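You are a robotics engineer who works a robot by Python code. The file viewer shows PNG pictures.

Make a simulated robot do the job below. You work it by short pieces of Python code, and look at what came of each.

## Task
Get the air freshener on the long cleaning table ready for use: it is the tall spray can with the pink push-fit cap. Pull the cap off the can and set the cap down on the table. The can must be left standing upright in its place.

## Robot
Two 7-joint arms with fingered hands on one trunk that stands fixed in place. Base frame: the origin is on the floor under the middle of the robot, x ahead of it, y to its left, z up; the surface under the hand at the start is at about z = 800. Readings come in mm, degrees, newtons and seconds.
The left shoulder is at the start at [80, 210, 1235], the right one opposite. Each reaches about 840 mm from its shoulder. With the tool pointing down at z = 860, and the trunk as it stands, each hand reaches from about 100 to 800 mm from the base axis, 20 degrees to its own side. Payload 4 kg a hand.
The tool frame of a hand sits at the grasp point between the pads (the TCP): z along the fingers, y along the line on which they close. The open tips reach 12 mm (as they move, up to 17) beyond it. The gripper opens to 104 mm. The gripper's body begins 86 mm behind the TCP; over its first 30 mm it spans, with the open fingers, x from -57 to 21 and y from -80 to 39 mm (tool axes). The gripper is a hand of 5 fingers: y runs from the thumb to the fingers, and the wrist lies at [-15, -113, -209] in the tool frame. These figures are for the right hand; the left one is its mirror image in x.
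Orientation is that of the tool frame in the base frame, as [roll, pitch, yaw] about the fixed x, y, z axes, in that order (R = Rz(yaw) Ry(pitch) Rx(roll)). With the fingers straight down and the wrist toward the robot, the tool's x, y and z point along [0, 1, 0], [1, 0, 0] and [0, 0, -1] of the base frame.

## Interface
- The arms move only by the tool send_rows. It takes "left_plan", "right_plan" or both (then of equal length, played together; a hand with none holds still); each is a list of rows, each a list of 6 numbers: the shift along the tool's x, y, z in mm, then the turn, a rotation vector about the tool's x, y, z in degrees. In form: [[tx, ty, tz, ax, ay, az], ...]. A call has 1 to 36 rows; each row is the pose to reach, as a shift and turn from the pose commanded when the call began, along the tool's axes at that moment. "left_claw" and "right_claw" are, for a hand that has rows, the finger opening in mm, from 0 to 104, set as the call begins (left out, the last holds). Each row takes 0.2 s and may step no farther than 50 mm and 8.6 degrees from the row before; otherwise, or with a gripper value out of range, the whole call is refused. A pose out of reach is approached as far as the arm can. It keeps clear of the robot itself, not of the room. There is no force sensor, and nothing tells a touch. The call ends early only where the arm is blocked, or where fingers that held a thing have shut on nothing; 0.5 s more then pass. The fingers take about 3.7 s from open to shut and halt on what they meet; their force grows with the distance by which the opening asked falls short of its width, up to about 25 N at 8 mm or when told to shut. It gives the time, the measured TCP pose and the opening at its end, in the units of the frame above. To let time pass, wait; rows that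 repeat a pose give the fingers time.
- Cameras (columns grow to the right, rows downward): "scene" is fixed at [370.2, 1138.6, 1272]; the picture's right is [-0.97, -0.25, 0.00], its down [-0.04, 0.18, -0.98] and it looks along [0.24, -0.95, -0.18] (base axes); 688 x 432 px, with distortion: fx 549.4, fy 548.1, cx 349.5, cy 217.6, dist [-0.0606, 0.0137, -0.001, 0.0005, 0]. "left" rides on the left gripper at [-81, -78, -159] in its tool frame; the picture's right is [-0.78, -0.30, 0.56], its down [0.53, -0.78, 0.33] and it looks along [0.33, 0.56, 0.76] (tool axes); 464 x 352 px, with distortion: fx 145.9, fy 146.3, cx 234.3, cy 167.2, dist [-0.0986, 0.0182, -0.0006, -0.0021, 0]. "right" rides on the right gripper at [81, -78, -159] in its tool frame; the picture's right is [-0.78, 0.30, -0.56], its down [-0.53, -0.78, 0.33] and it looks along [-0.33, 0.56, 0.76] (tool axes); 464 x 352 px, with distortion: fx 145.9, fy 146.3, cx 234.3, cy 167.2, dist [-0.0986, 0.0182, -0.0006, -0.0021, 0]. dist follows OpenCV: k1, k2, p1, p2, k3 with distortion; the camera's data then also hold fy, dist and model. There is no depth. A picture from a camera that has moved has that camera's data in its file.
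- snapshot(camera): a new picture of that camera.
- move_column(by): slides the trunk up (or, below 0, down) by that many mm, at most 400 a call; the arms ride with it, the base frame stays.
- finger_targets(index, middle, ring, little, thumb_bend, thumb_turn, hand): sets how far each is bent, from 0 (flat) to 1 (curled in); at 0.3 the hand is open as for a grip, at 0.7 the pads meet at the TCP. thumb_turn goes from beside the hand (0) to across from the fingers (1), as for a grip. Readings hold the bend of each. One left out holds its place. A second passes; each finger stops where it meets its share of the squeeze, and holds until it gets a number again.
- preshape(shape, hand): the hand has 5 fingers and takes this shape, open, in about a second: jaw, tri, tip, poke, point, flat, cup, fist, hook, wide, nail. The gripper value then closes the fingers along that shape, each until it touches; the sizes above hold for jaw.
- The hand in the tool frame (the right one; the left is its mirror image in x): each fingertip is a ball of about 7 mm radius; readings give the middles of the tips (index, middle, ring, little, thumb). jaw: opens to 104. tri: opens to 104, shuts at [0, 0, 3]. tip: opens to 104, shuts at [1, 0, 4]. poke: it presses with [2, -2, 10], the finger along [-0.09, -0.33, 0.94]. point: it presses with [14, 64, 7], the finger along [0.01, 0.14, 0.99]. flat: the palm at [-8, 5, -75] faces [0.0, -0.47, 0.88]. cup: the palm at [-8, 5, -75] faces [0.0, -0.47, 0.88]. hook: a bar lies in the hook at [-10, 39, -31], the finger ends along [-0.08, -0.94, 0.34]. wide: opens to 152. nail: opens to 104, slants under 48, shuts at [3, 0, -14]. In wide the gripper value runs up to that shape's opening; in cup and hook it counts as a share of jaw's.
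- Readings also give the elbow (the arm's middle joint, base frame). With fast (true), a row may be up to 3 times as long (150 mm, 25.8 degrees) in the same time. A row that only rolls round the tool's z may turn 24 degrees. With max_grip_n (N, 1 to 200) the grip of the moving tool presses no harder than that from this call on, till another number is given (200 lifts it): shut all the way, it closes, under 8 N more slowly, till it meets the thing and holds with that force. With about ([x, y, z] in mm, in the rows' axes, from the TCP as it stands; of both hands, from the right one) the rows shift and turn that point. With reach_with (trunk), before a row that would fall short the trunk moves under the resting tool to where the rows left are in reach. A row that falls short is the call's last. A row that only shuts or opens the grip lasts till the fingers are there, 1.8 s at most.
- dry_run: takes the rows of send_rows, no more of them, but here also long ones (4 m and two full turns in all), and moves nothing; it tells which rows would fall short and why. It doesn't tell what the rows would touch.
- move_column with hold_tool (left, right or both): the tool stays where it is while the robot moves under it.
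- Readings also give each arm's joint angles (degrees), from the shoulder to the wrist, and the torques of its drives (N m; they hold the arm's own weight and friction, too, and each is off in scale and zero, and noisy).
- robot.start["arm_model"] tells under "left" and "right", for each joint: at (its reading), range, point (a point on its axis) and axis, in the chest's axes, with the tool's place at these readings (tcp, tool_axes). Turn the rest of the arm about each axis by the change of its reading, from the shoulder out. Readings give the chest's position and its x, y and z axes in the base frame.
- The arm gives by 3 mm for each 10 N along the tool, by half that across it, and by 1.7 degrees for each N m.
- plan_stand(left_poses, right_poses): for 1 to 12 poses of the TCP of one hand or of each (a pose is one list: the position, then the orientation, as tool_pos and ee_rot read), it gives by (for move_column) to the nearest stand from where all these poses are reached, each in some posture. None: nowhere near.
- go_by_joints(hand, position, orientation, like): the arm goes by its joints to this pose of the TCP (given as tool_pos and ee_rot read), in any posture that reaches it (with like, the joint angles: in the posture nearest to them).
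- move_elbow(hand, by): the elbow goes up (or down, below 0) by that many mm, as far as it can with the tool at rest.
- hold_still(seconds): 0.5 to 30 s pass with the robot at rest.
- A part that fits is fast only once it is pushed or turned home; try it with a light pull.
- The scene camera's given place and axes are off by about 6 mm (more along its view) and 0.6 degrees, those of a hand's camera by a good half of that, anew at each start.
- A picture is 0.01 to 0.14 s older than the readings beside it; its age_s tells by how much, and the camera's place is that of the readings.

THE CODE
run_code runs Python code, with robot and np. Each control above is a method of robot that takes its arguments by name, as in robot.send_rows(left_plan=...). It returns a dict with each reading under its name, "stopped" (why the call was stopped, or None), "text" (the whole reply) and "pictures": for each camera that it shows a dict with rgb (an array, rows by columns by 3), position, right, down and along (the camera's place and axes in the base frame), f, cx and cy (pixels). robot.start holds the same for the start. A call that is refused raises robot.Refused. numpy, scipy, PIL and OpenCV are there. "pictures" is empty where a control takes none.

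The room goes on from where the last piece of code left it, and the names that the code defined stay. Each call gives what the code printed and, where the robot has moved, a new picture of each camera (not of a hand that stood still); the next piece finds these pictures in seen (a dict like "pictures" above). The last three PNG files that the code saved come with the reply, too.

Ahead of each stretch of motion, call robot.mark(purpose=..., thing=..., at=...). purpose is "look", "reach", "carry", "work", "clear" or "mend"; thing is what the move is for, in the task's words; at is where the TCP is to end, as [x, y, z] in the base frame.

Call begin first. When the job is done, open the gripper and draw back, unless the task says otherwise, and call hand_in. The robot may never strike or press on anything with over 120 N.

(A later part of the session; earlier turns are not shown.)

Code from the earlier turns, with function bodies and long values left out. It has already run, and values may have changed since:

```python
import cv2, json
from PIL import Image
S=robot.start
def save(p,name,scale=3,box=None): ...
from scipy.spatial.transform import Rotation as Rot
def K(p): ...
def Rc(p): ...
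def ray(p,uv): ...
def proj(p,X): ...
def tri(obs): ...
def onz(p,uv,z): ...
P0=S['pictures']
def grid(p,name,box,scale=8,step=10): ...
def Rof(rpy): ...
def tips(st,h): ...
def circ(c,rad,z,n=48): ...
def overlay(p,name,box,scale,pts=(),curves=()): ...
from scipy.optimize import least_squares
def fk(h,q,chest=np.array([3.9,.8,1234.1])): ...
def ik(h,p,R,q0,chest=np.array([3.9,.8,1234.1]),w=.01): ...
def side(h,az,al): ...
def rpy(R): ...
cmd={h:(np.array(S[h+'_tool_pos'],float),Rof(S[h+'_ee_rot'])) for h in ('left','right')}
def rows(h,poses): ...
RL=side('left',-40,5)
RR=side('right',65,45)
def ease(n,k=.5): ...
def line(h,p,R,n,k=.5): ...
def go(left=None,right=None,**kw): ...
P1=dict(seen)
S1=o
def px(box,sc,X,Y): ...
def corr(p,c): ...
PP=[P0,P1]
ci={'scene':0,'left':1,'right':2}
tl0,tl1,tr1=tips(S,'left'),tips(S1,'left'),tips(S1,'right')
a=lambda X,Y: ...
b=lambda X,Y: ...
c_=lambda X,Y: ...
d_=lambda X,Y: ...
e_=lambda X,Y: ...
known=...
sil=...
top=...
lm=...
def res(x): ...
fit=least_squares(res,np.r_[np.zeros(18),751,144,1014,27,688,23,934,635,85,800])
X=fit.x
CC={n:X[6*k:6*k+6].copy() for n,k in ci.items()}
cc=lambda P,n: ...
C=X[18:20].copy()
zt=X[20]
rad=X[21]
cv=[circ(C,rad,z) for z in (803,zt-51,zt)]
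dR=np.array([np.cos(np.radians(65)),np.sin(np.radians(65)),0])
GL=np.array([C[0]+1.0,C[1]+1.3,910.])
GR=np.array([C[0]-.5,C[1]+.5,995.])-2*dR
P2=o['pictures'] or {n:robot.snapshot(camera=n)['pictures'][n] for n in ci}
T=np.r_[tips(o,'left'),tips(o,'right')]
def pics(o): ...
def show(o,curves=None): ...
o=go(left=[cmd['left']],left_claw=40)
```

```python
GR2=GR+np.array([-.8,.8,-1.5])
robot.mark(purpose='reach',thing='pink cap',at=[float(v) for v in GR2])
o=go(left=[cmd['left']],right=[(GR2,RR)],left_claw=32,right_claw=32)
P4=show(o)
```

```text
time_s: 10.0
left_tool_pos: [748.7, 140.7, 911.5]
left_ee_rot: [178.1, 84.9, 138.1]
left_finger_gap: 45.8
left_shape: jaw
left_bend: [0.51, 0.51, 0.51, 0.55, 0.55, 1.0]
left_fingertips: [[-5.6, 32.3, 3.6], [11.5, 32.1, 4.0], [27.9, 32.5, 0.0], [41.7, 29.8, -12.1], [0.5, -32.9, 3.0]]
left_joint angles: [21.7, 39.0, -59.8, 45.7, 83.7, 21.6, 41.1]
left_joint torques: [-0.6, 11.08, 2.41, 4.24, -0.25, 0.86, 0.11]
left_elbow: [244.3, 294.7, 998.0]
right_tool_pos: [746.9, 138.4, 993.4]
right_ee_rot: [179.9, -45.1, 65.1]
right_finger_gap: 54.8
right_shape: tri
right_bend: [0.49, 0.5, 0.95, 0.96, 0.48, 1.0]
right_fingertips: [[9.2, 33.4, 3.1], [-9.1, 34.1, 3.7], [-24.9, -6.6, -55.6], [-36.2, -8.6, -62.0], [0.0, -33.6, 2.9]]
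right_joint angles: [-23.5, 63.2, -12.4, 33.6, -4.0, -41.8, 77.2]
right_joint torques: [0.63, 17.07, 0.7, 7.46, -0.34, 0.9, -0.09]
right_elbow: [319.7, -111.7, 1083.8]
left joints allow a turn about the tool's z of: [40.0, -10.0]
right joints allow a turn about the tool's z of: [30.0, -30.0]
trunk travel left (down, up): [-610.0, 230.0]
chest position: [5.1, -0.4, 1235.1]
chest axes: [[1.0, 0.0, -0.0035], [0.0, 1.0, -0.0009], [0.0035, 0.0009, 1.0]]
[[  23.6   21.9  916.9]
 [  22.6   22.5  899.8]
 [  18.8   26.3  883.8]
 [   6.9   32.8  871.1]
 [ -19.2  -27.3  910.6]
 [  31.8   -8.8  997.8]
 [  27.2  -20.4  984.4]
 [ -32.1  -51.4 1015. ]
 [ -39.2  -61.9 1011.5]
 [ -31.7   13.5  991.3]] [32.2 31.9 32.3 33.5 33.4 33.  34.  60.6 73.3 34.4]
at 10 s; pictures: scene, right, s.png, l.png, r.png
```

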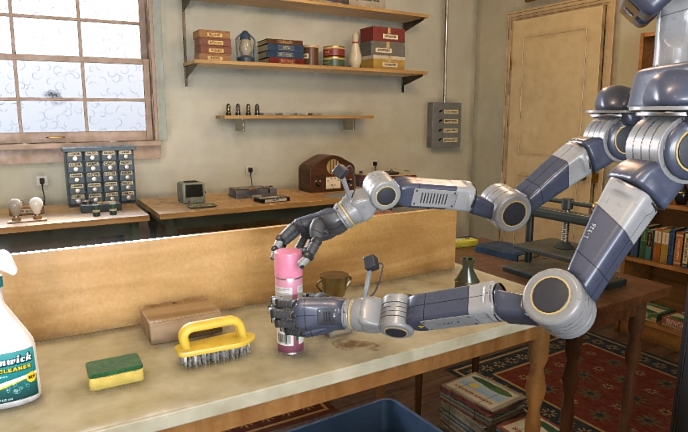

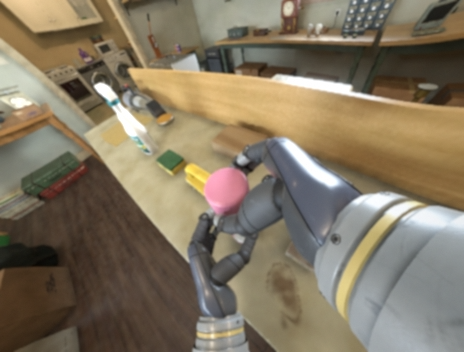

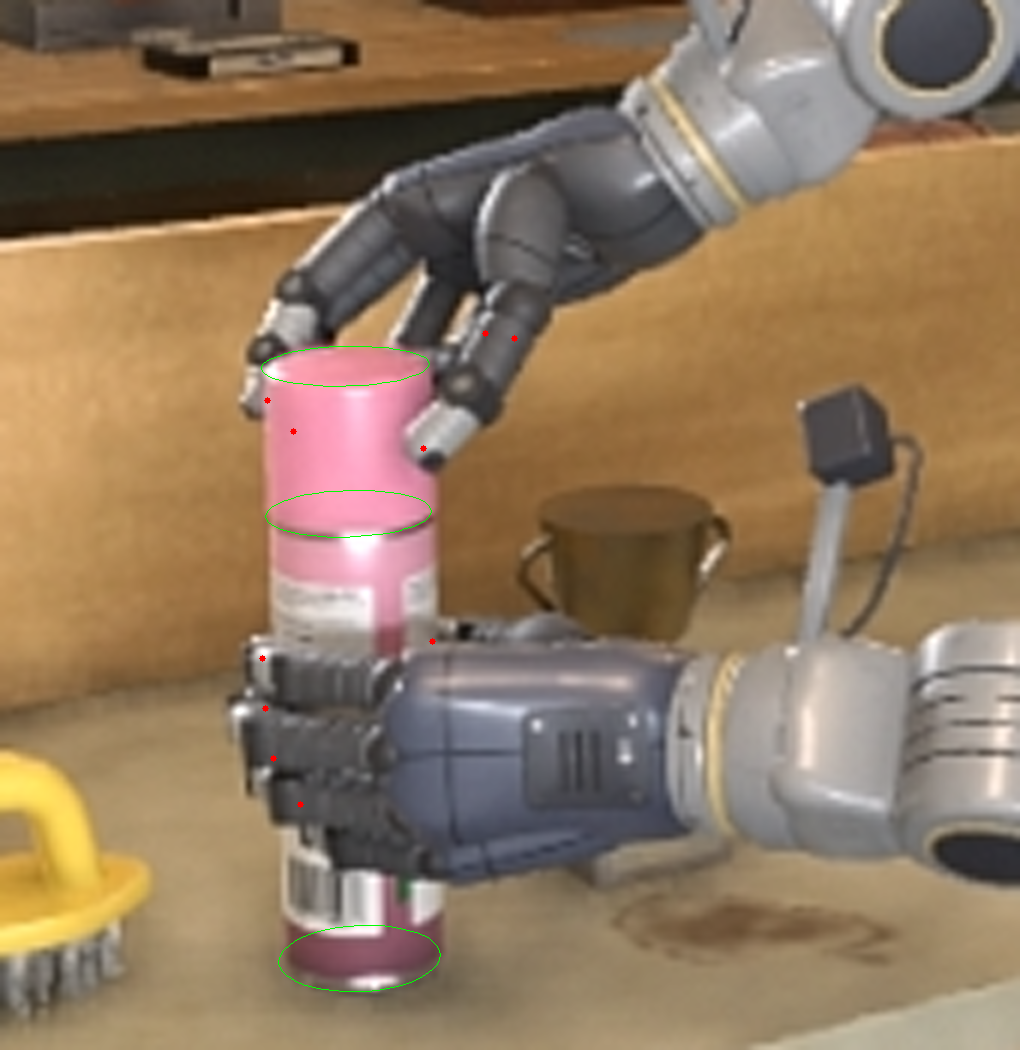

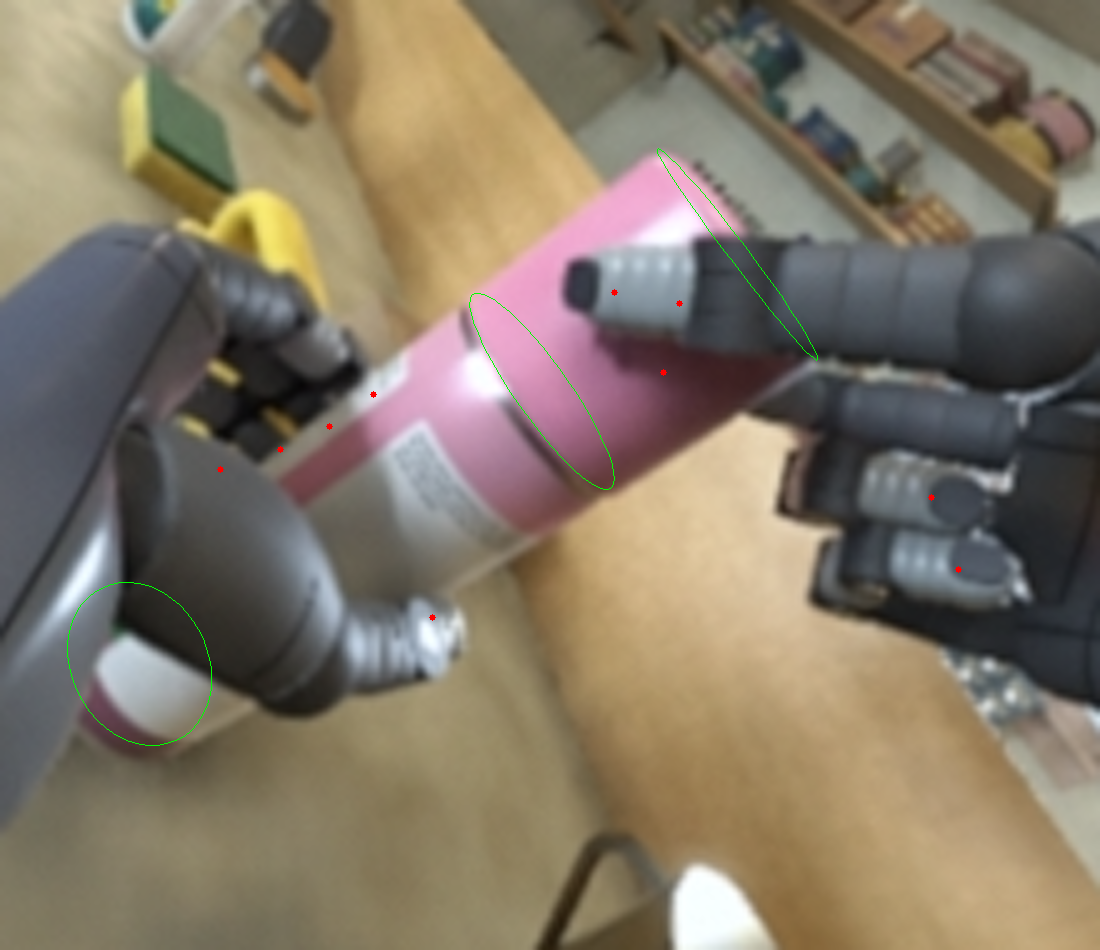

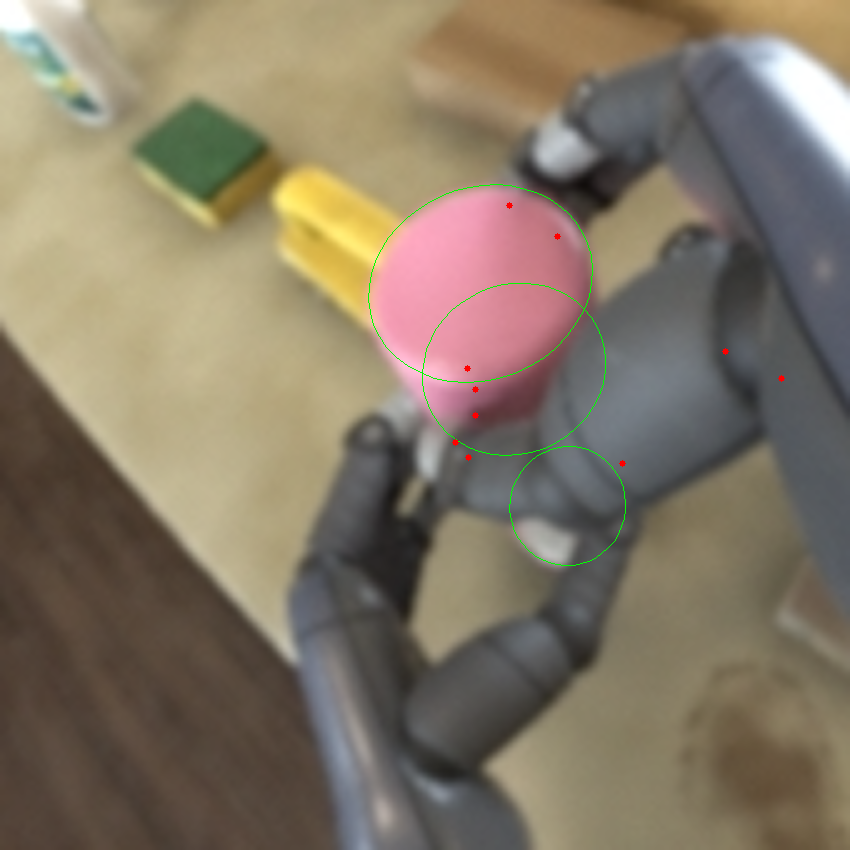

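```python
robot.mark(purpose='work',thing='pink cap',at=[float(v) for v in GR2+[0,0,22]])
o=go(right=[(GR2+[0,0,z],RR) for z in (0,0,.5,2,4,6,8.5,11,13.5,16,19,22)])
P5=show(o)
```

```text
time_s: 12.9
left_tool_pos: [748.6, 140.9, 911.5]
left_ee_rot: [178.1, 84.9, 138.1]
left_finger_gap: 44.7
left_shape: jaw
left_bend: [0.51, 0.51, 0.51, 0.56, 0.55, 1.0]
left_fingertips: [[-6.2, 31.2, 3.8], [11.5, 32.1, 4.0], [27.9, 32.5, 0.0], [42.0, 27.8, -12.0], [-0.9, -33.0, 2.9]]
left_joint angles: [21.7, 38.9, -59.7, 45.7, 83.9, 21.5, 41.0]
left_joint torques: [-0.38, 10.75, 2.11, 4.17, -0.4, 0.8, 0.08]
left_elbow: [239.3, 291.2, 996.0]
right_tool_pos: [745.6, 139.9, 1016.2]
right_ee_rot: [179.9, -45.1, 65.1]
right_finger_gap: 44.6
right_shape: tri
right_bend: [0.51, 0.51, 1.0, 1.0, 0.55, 1.0]
right_fingertips: [[9.8, 30.9, 3.6], [-9.3, 31.8, 4.3], [-25.2, -4.5, -65.0], [-37.1, -5.0, -70.9], [-1.2, -32.6, 2.9]]
right_joint angles: [-23.4, 64.4, -12.1, 35.5, -3.5, -44.8, 76.3]
right_joint torques: [0.78, 17.01, 0.56, 7.36, -0.15, 0.88, -0.1]
right_elbow: [324.5, -107.6, 1087.8]
right joints allow a turn about the tool's z of: [30.0, -30.0]
trunk travel left (down, up): [-610.0, 230.0]
chest position: [5.0, -0.5, 1235.1]
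chest axes: [[1.0, 0.0, -0.0034], [0.0, 1.0, -0.0008], [0.0034, 0.0008, 1.0]]
[[  23.    21.1  917.4]
 [  22.5   22.7  899.8]
 [  18.7   26.5  883.8]
 [   5.5   31.4  870.8]
 [ -19.3  -27.2  912. ]
 [  28.6   -5.5 1020.6]
 [  24.   -17.7 1006.6]
 [ -34.4  -57.  1044.2]
 [ -40.2  -68.2 1040. ]
 [ -32.4   13.8 1013.3]] [31.2 32.  32.4 31.9 33.4 29.1 29.8 66.6 79.2 35.3]
at 13 s; pictures: scene, right, s.png, l.png, r.png
```

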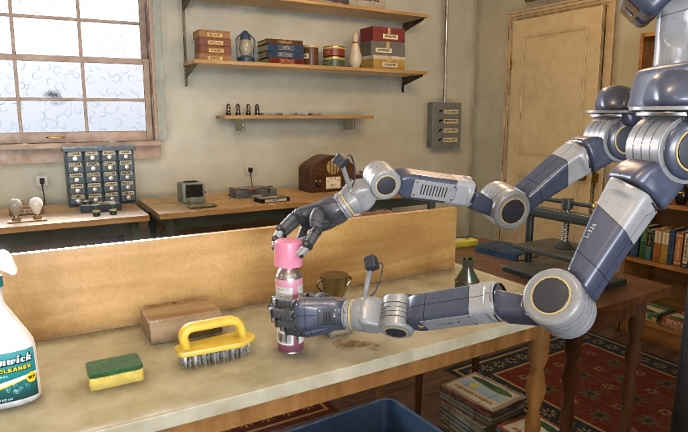

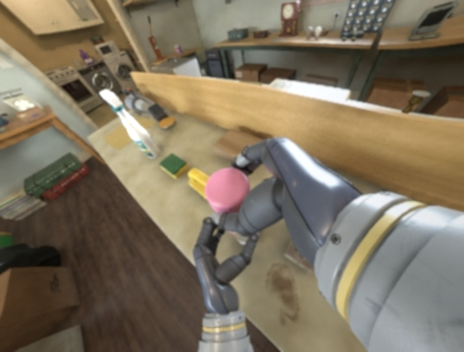

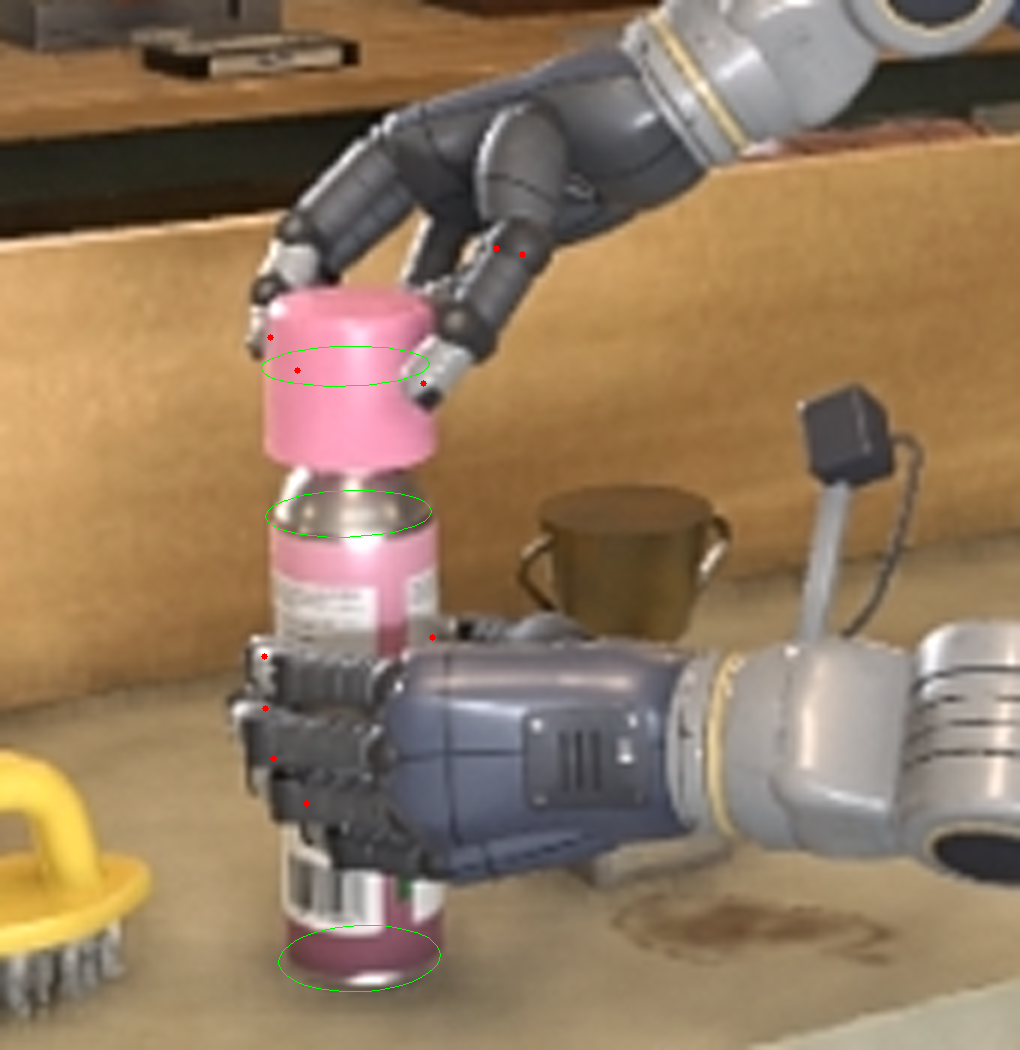

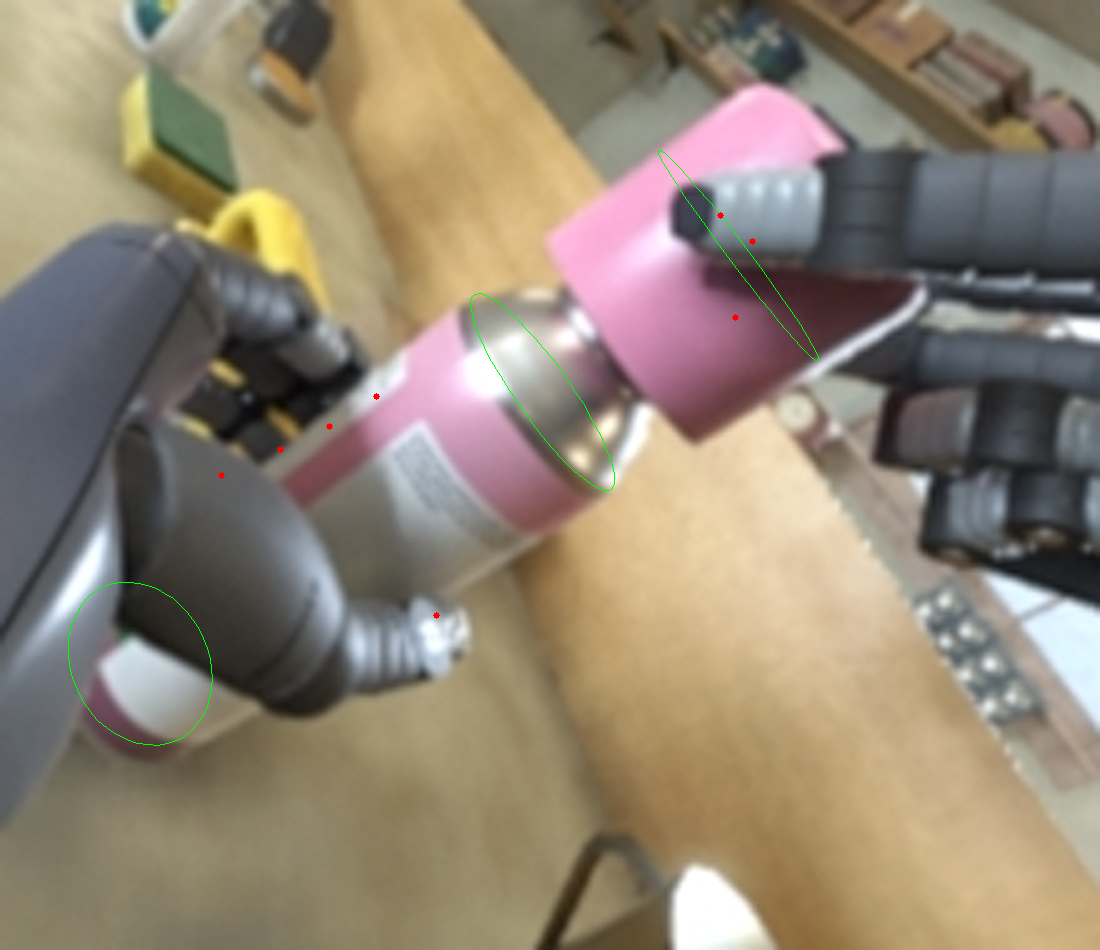

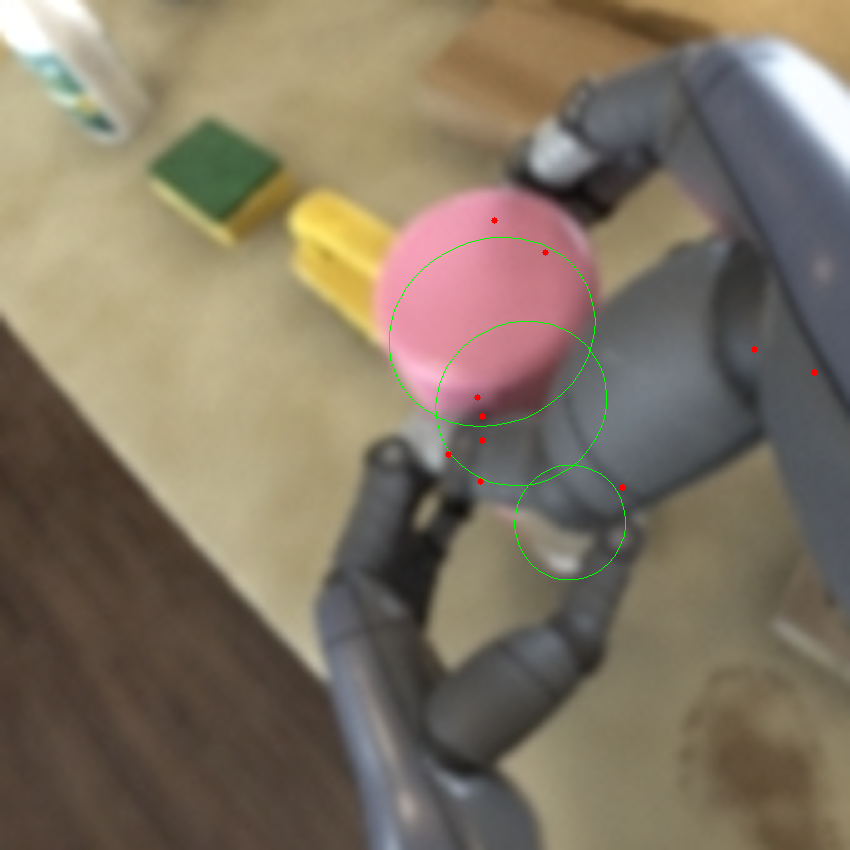

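```python
S5=o
def ortho(p,name,z=802,x0=400,x1=850,y0=-250,y1=250,sc=2):
    xs=np.arange(x1,x0,-1/sc); ys=np.arange(y1,y0,-1/sc)
    Y,Xx=np.meshgrid(ys,xs); uv=proj(p,np.c_[Xx.ravel(),Y.ravel(),np.full(Y.size,z)]).astype(np.float32)
    im=cv2.remap(np.asarray(p['rgb']).astype(np.uint8),uv[:,0].reshape(Y.shape),uv[:,1].reshape(Y.shape),cv2.INTER_CUBIC)
    for x in range(x0,x1,50): cv2.line(im,(0,(x1-x)*sc),(im.shape[1],(x1-x)*sc),(0,0,255),1); cv2.putText(im,str(x),(2,(x1-x)*sc-2),0,.5,(255,0,0),1)
    for y in range(y0,y1,50): cv2.line(im,((y1-y)*sc,0),((y1-y)*sc,im.shape[0]),(0,0,255),1); cv2.putText(im,str(y),((y1-y)*sc+2,14),0,.5,(255,0,0),1)
    Image.fromarray(im).save(name)
ortho(cc(P0,'right'),'r.png')
s1,l1=cc(P1,'scene'),cc(P1,'left')
for nm,u,v in (('ring pip',a(385,268),b(1160,508)),):
    Xk,e=tri([(s1,u),(l1,v)]); print(nm,Xk-np.array(S1['right_tool_pos']),e)
l5,s5,r5=cc(P5,'left'),cc(P5,'scene'),cc(P5,'right')
f5=lambda X,Y:px((160,90),5,X,Y); g5=lambda X,Y:px((230,190),6,X,Y); h5=lambda X,Y:px((130,130),5,X,Y)
for uv in (f5(925,550),f5(880,455)):
    o_,d=ray(l5,uv); print([ (o_+d*t-np.array(S5['right_tool_pos'])) for t in (170,185,200)])
tp=tri([(l5,f5(842,182)),(s5,g5(351,303)),(r5,h5(486,281))]); bt=tri([(l5,f5(620,339)),(s5,g5(350,451))]); print(tp,bt,tp[0]-bt[0])
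```

```text
ring pip [  9.5 -56.8   4.1] [0.5, 0.5]
[array([-25.4, -61.3,  -6.8]), array([-13.1, -69.8,  -6.2]), array([ -0.8, -78.3,  -5.6])]
[array([-15.6, -44.8,  -3.3]), array([ -2.4, -51.9,  -2.4]), array([ 10.8, -59. ,  -1.5])]
(array([ 747.3,  139.3, 1036.7]), [2.1, 1.7, 1.8]) (array([748.1, 140.4, 984. ]), [0.3, 0.3]) [-0.7 -1.1 52.7]
at 13 s; pictures: r.png
```

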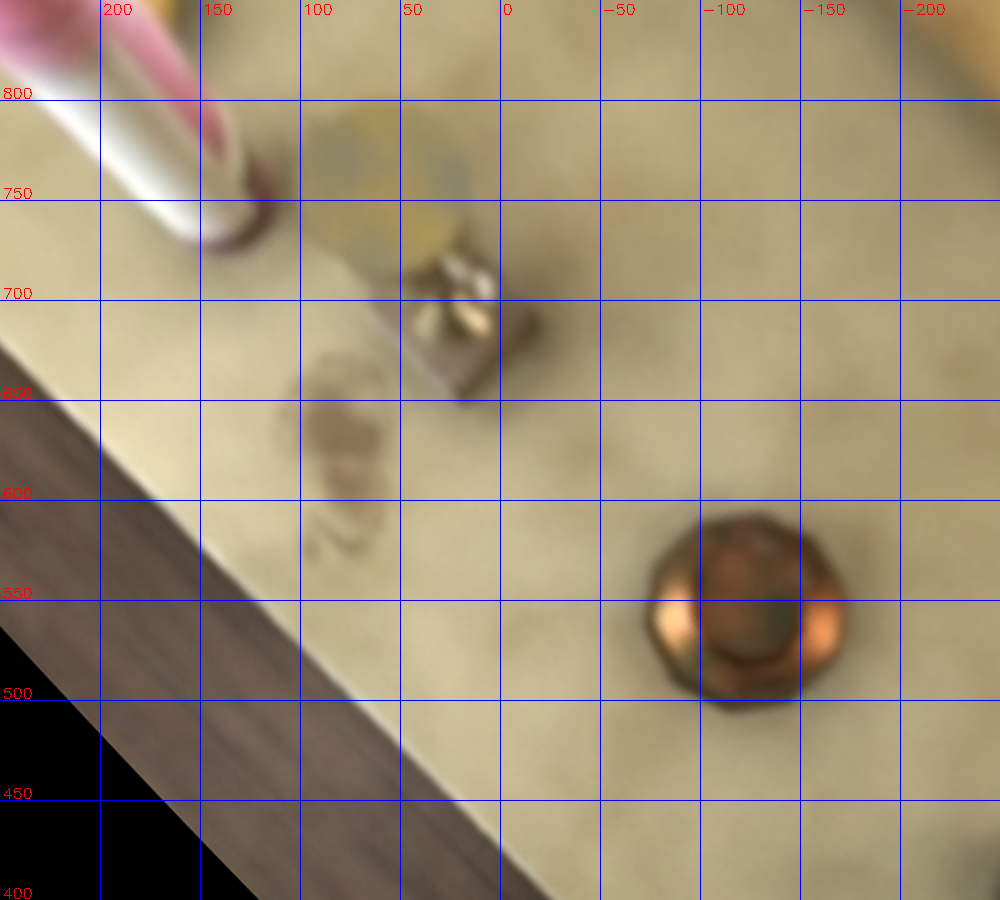

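```python
robot.mark(purpose='work',thing='pink cap',at=[float(v) for v in GR2+[0,0,68]])
o=go(right=line('right',GR2+[0,0,68],RR,3))
P6=show(o); S6=o
overlay(cc(P6,'left'),'l.png',(240,70,380,210),7)
overlay(cc(P6,'scene'),'s.png',(255,200,335,290),10)
overlay(cc(P6,'right'),'r.png',(180,140,280,240),8)
```

```text
time_s: 13.9
left_tool_pos: [748.6, 140.7, 911.8]
left_ee_rot: [178.1, 85.0, 138.1]
left_finger_gap: 44.2
left_shape: jaw
left_bend: [0.51, 0.51, 0.51, 0.56, 0.55, 1.0]
left_fingertips: [[-6.2, 31.2, 3.8], [11.5, 32.1, 4.0], [27.9, 32.5, 0.0], [42.0, 27.8, -12.0], [-0.9, -33.0, 2.9]]
left_joint angles: [21.7, 39.0, -59.7, 45.7, 83.8, 21.5, 41.0]
left_joint torques: [-0.3, 10.81, 2.26, 4.13, -0.31, 0.71, 0.01]
left_elbow: [242.8, 292.5, 995.5]
right_tool_pos: [747.0, 136.9, 1062.7]
right_ee_rot: [179.9, -45.1, 65.1]
right_finger_gap: 44.6
right_shape: tri
right_bend: [0.51, 0.51, 1.0, 1.0, 0.55, 1.0]
right_fingertips: [[9.8, 30.9, 3.6], [-9.3, 31.8, 4.3], [-25.2, -4.8, -66.3], [-37.1, -5.0, -70.9], [1.4, -33.2, 2.7]]
right_joint angles: [-23.4, 67.9, -11.3, 38.1, -2.4, -50.8, 74.5]
right_joint torques: [0.19, 17.66, 0.86, 6.57, -0.18, 0.99, -0.11]
right_elbow: [331.3, -105.8, 1102.1]
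right joints allow a turn about the tool's z of: [30.0, -40.0]
trunk travel left (down, up): [-610.0, 230.0]
chest position: [4.9, -0.6, 1235.1]
chest axes: [[1.0, 0.0, -0.0033], [0.0, 1.0, -0.0007], [0.0033, 0.0007, 1.0]]
[[  23.    20.9  917.7]
 [  22.6   22.5  900.1]
 [  18.7   26.3  884.1]
 [   5.6   31.2  871.1]
 [ -19.3  -27.4  912.3]
 [  30.    -8.5 1067.1]
 [  25.4  -20.7 1053.1]
 [ -33.7  -60.7 1091.6]
 [ -38.8  -71.2 1086.5]
 [ -30.9   12.6 1061.7]] [31.  31.8 32.2 31.7 33.6 31.2 32.7 69.4 81.1 33.3]
at 14 s; pictures: scene, right, l.png, s.png, r.png
```

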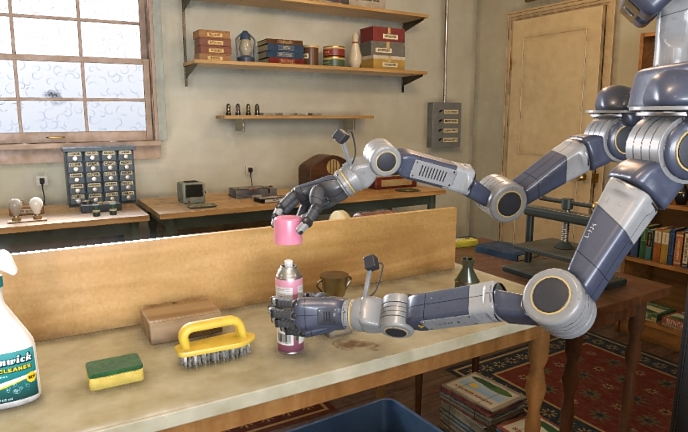

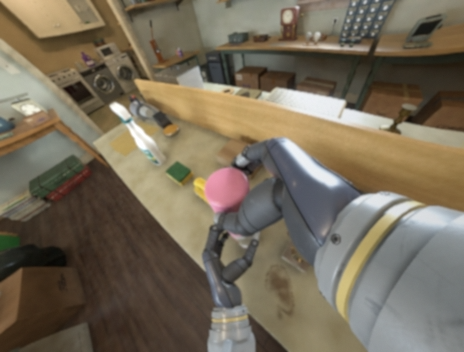

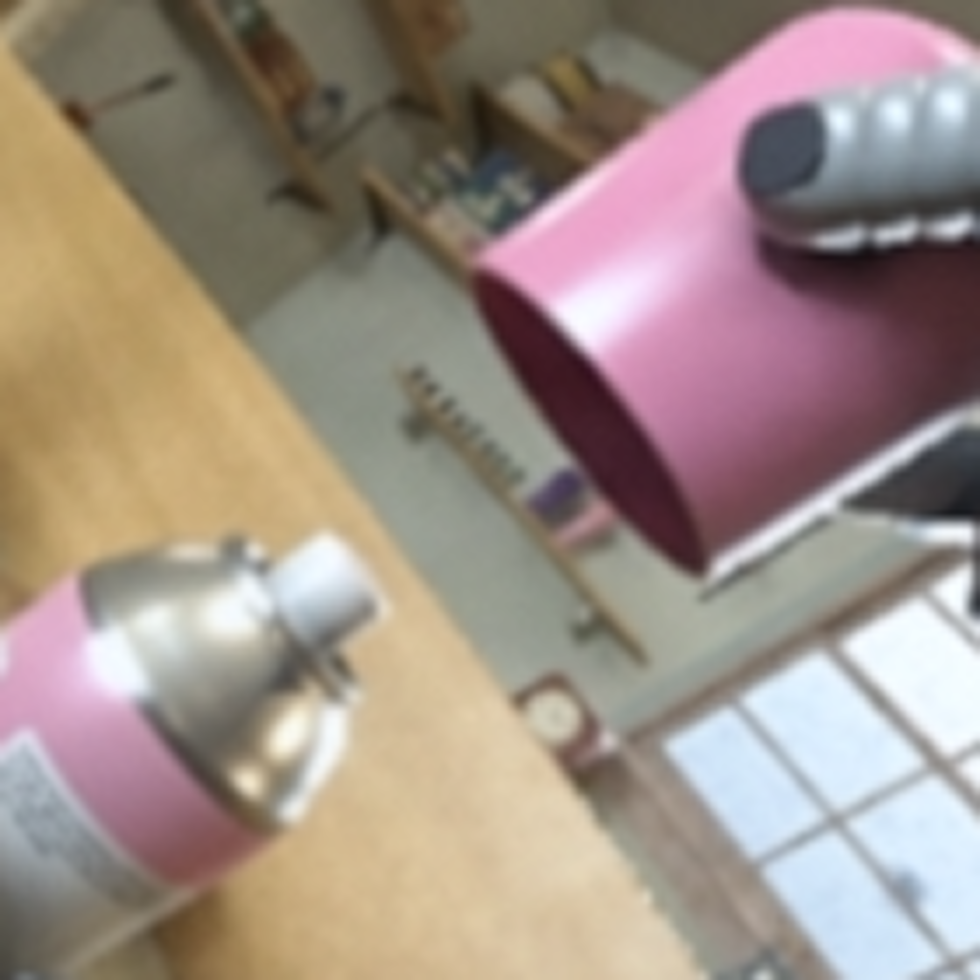

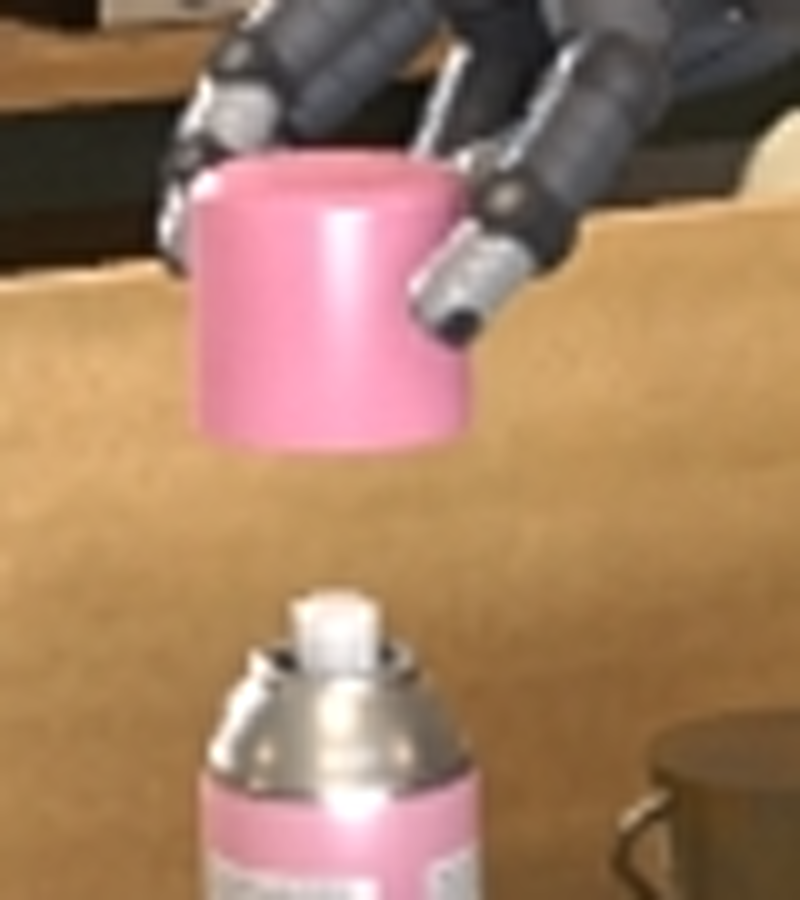

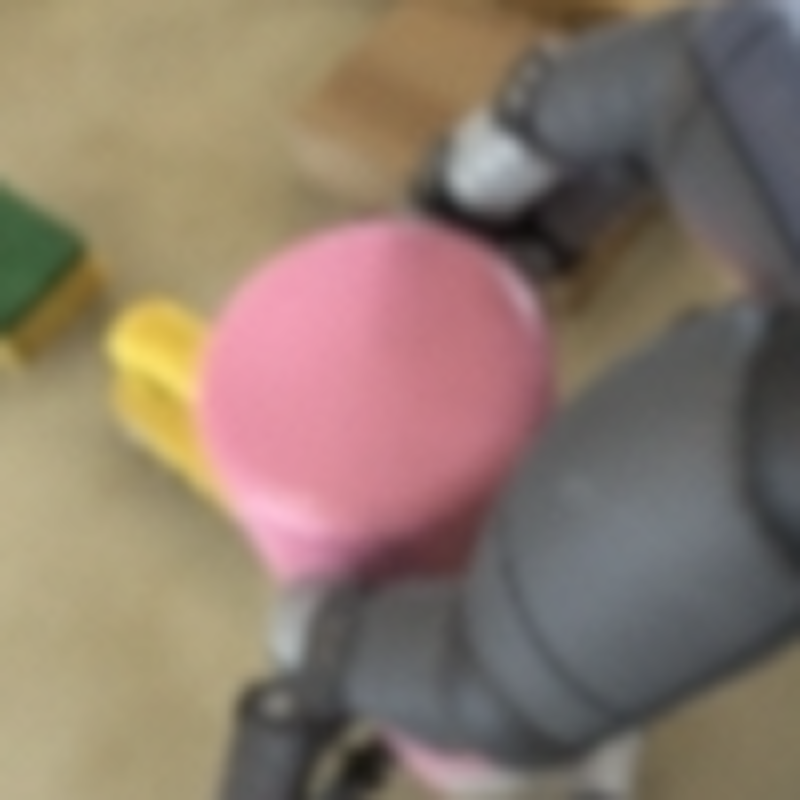

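```python
l6,s6=cc(P6,'left'),cc(P6,'scene')
bt=tri([(l6,px((240,70),7,591,422)),(s6,px((255,200),10,334,432))]); print(bt, bt[0]-S6['right_tool_pos'])
l2=cc(P2,'left')
for uv in (px((160,110),6,130,768),px((160,110),6,165,782),px((160,110),6,103,742)):
    print([(z,round(float(np.linalg.norm(onz(l2,uv,z)[:2]-C)),1)) for z in (796,799,802,805)])
print([(z,round(float(np.linalg.norm(onz(cc(P0,'scene'),e_(478,963),z)[:2]-C)),1)) for z in (796,799,802,805)])
# stain centre and trophy base corner from several views
print(tri([(cc(P0,'scene'),(350,343.5)),(cc(P0,'left'),(337,142.5)),(cc(P0,'right'),(108,154.5)),(cc(P1,'right'),c_(795,935))]))
print(tri([(cc(P0,'scene'),e_(975,785)),(cc(P1,'left'),(246.5,317))]),tri([(cc(P0,'scene'),e_(800,822)),(cc(P1,'left'),(238,277.5)),(cc(P2,'left'),(199.5,295))]))
grid(P1['left'],'l.png',(190,240,340,352),7)
grid(P2['left'],'r.png',(140,260,290,352),7)
```

```text
(array([ 746.2,  140.7, 1031.6]), [1.7, 1.7]) [ -0.8   3.8 -31.1]
[(796, 26.4), (799, 28.1), (802, 29.9), (805, 31.7)]
[(796, 27.8), (799, 28.8), (802, 30.0), (805, 31.3)]
[(796, 25.2), (799, 27.2), (802, 29.3), (805, 31.4)]
[(796, 13.1), (799, 19.7), (802, 26.3), (805, 32.9)]
(array([633.6,  81.9, 803. ]), [0.9, 1.1, 1.1, 1.6])
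(array([644.8,  18.9, 799.6]), [2.9, 2.9]) (array([683.5,  62.7, 802.6]), [2.4, 1.7, 1.1])
at 14 s; pictures: l.png, r.png
```

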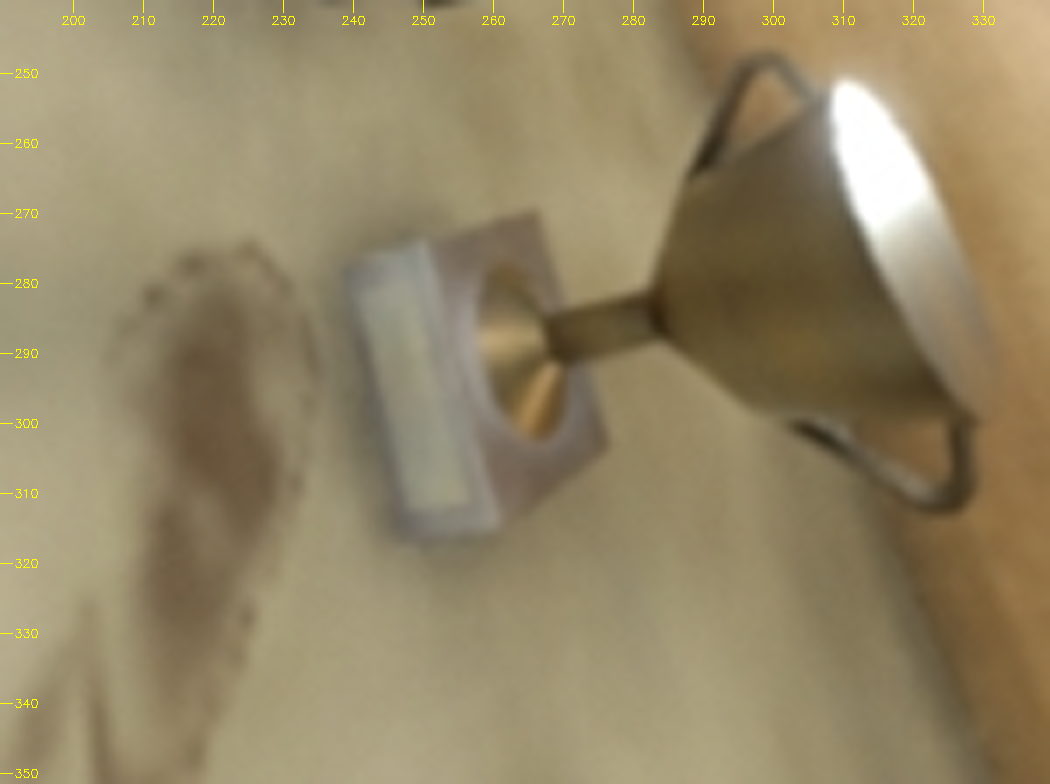

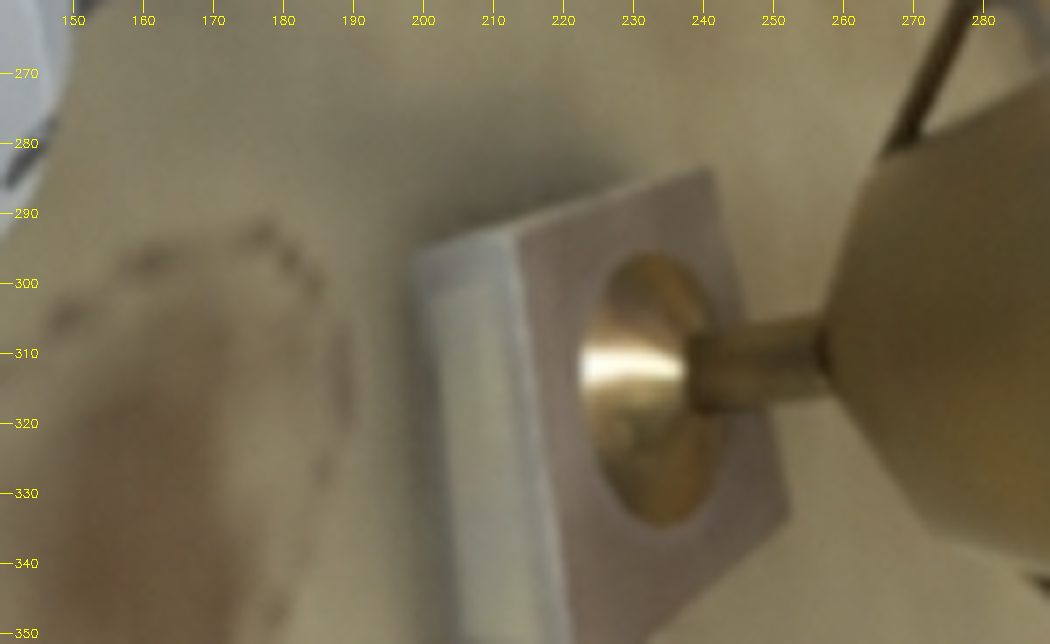

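```python
W=[(735,131,1063),(708,117,1061),(672,98,1052),(636,77,1035),(604,57,1008),(580,41,972),(566,31,930),(561,28,892),(560,27,864),(560,27,847),(560,27,838),(560,27,833),(560,27,830.5)]
path=[(np.array(w,float),RR) for w in W]
print(robot.dry_run(right_plan=rows('right',path))['text'])
robot.mark(purpose='carry',thing='pink cap',at=[560,27,831])
o=go(right=path); S7=o
P7=pics(o); Cc=np.array(o['right_tool_pos'][:2])+[0,3]
k=[circ(Cc,27.5,801),circ(Cc,27.5,853)]+cv
overlay(cc(P7,'scene'),'s.png',(260,240,460,375),6,curves=k)
overlay(cc(P7,'right'),'r.png',(130,110,330,300),5,curves=k)
save(P7['left'],'l.png',2.5)
```

```text
every row is in reach
right fingertips at the last pose, as now bent (base frame): [[592.0, 21.0, 835.0], [587.0, 9.0, 822.0], [529.0, -31.0, 860.0], [523.0, -42.0, 856.0], [531.0, 42.0, 830.0]]
time_s: 17.4
left_tool_pos: [748.5, 140.2, 911.9]
left_ee_rot: [179.3, 84.9, 139.2]
left_finger_gap: 44.0
left_shape: jaw
left_bend: [0.51, 0.51, 0.51, 0.56, 0.55, 1.0]
left_fingertips: [[-6.2, 31.2, 3.8], [11.5, 32.1, 4.0], [27.9, 32.5, 0.0], [42.0, 27.8, -12.0], [0.1, -32.9, 3.2]]
left_joint angles: [21.5, 39.1, -59.8, 45.3, 83.8, 21.5, 41.3]
left_joint torques: [0.13, 10.53, 2.09, 3.9, -0.32, 0.8, -0.04]
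left_elbow: [242.1, 292.9, 997.3]
right_tool_pos: [559.4, 25.3, 831.9]
right_ee_rot: [179.9, -45.1, 65.1]
right_finger_gap: 44.3
right_shape: tri
right_bend: [0.51, 0.51, 1.0, 1.0, 0.55, 1.0]
right_fingertips: [[9.8, 30.9, 3.6], [-9.3, 31.8, 4.3], [-25.2, -4.8, -66.3], [-37.1, -5.0, -70.9], [-0.2, -33.2, 3.5]]
right_joint angles: [-13.5, 11.5, -13.2, 81.1, -8.9, -37.2, 72.9]
right_joint torques: [0.27, 8.76, 0.1, 7.46, -0.24, 0.88, -0.04]
right_elbow: [121.3, -203.4, 938.1]
right joints allow a turn about the tool's z of: [160.0, -20.0]
trunk travel left (down, up): [-610.0, 230.0]
chest position: [3.1, -0.2, 1235.1]
chest axes: [[1.0, 0.0, -0.0025], [0.0, 1.0, -0.0002], [0.0025, 0.0002, 1.0]]
at 17 s; pictures: scene, right, s.png, r.png, l.png
```

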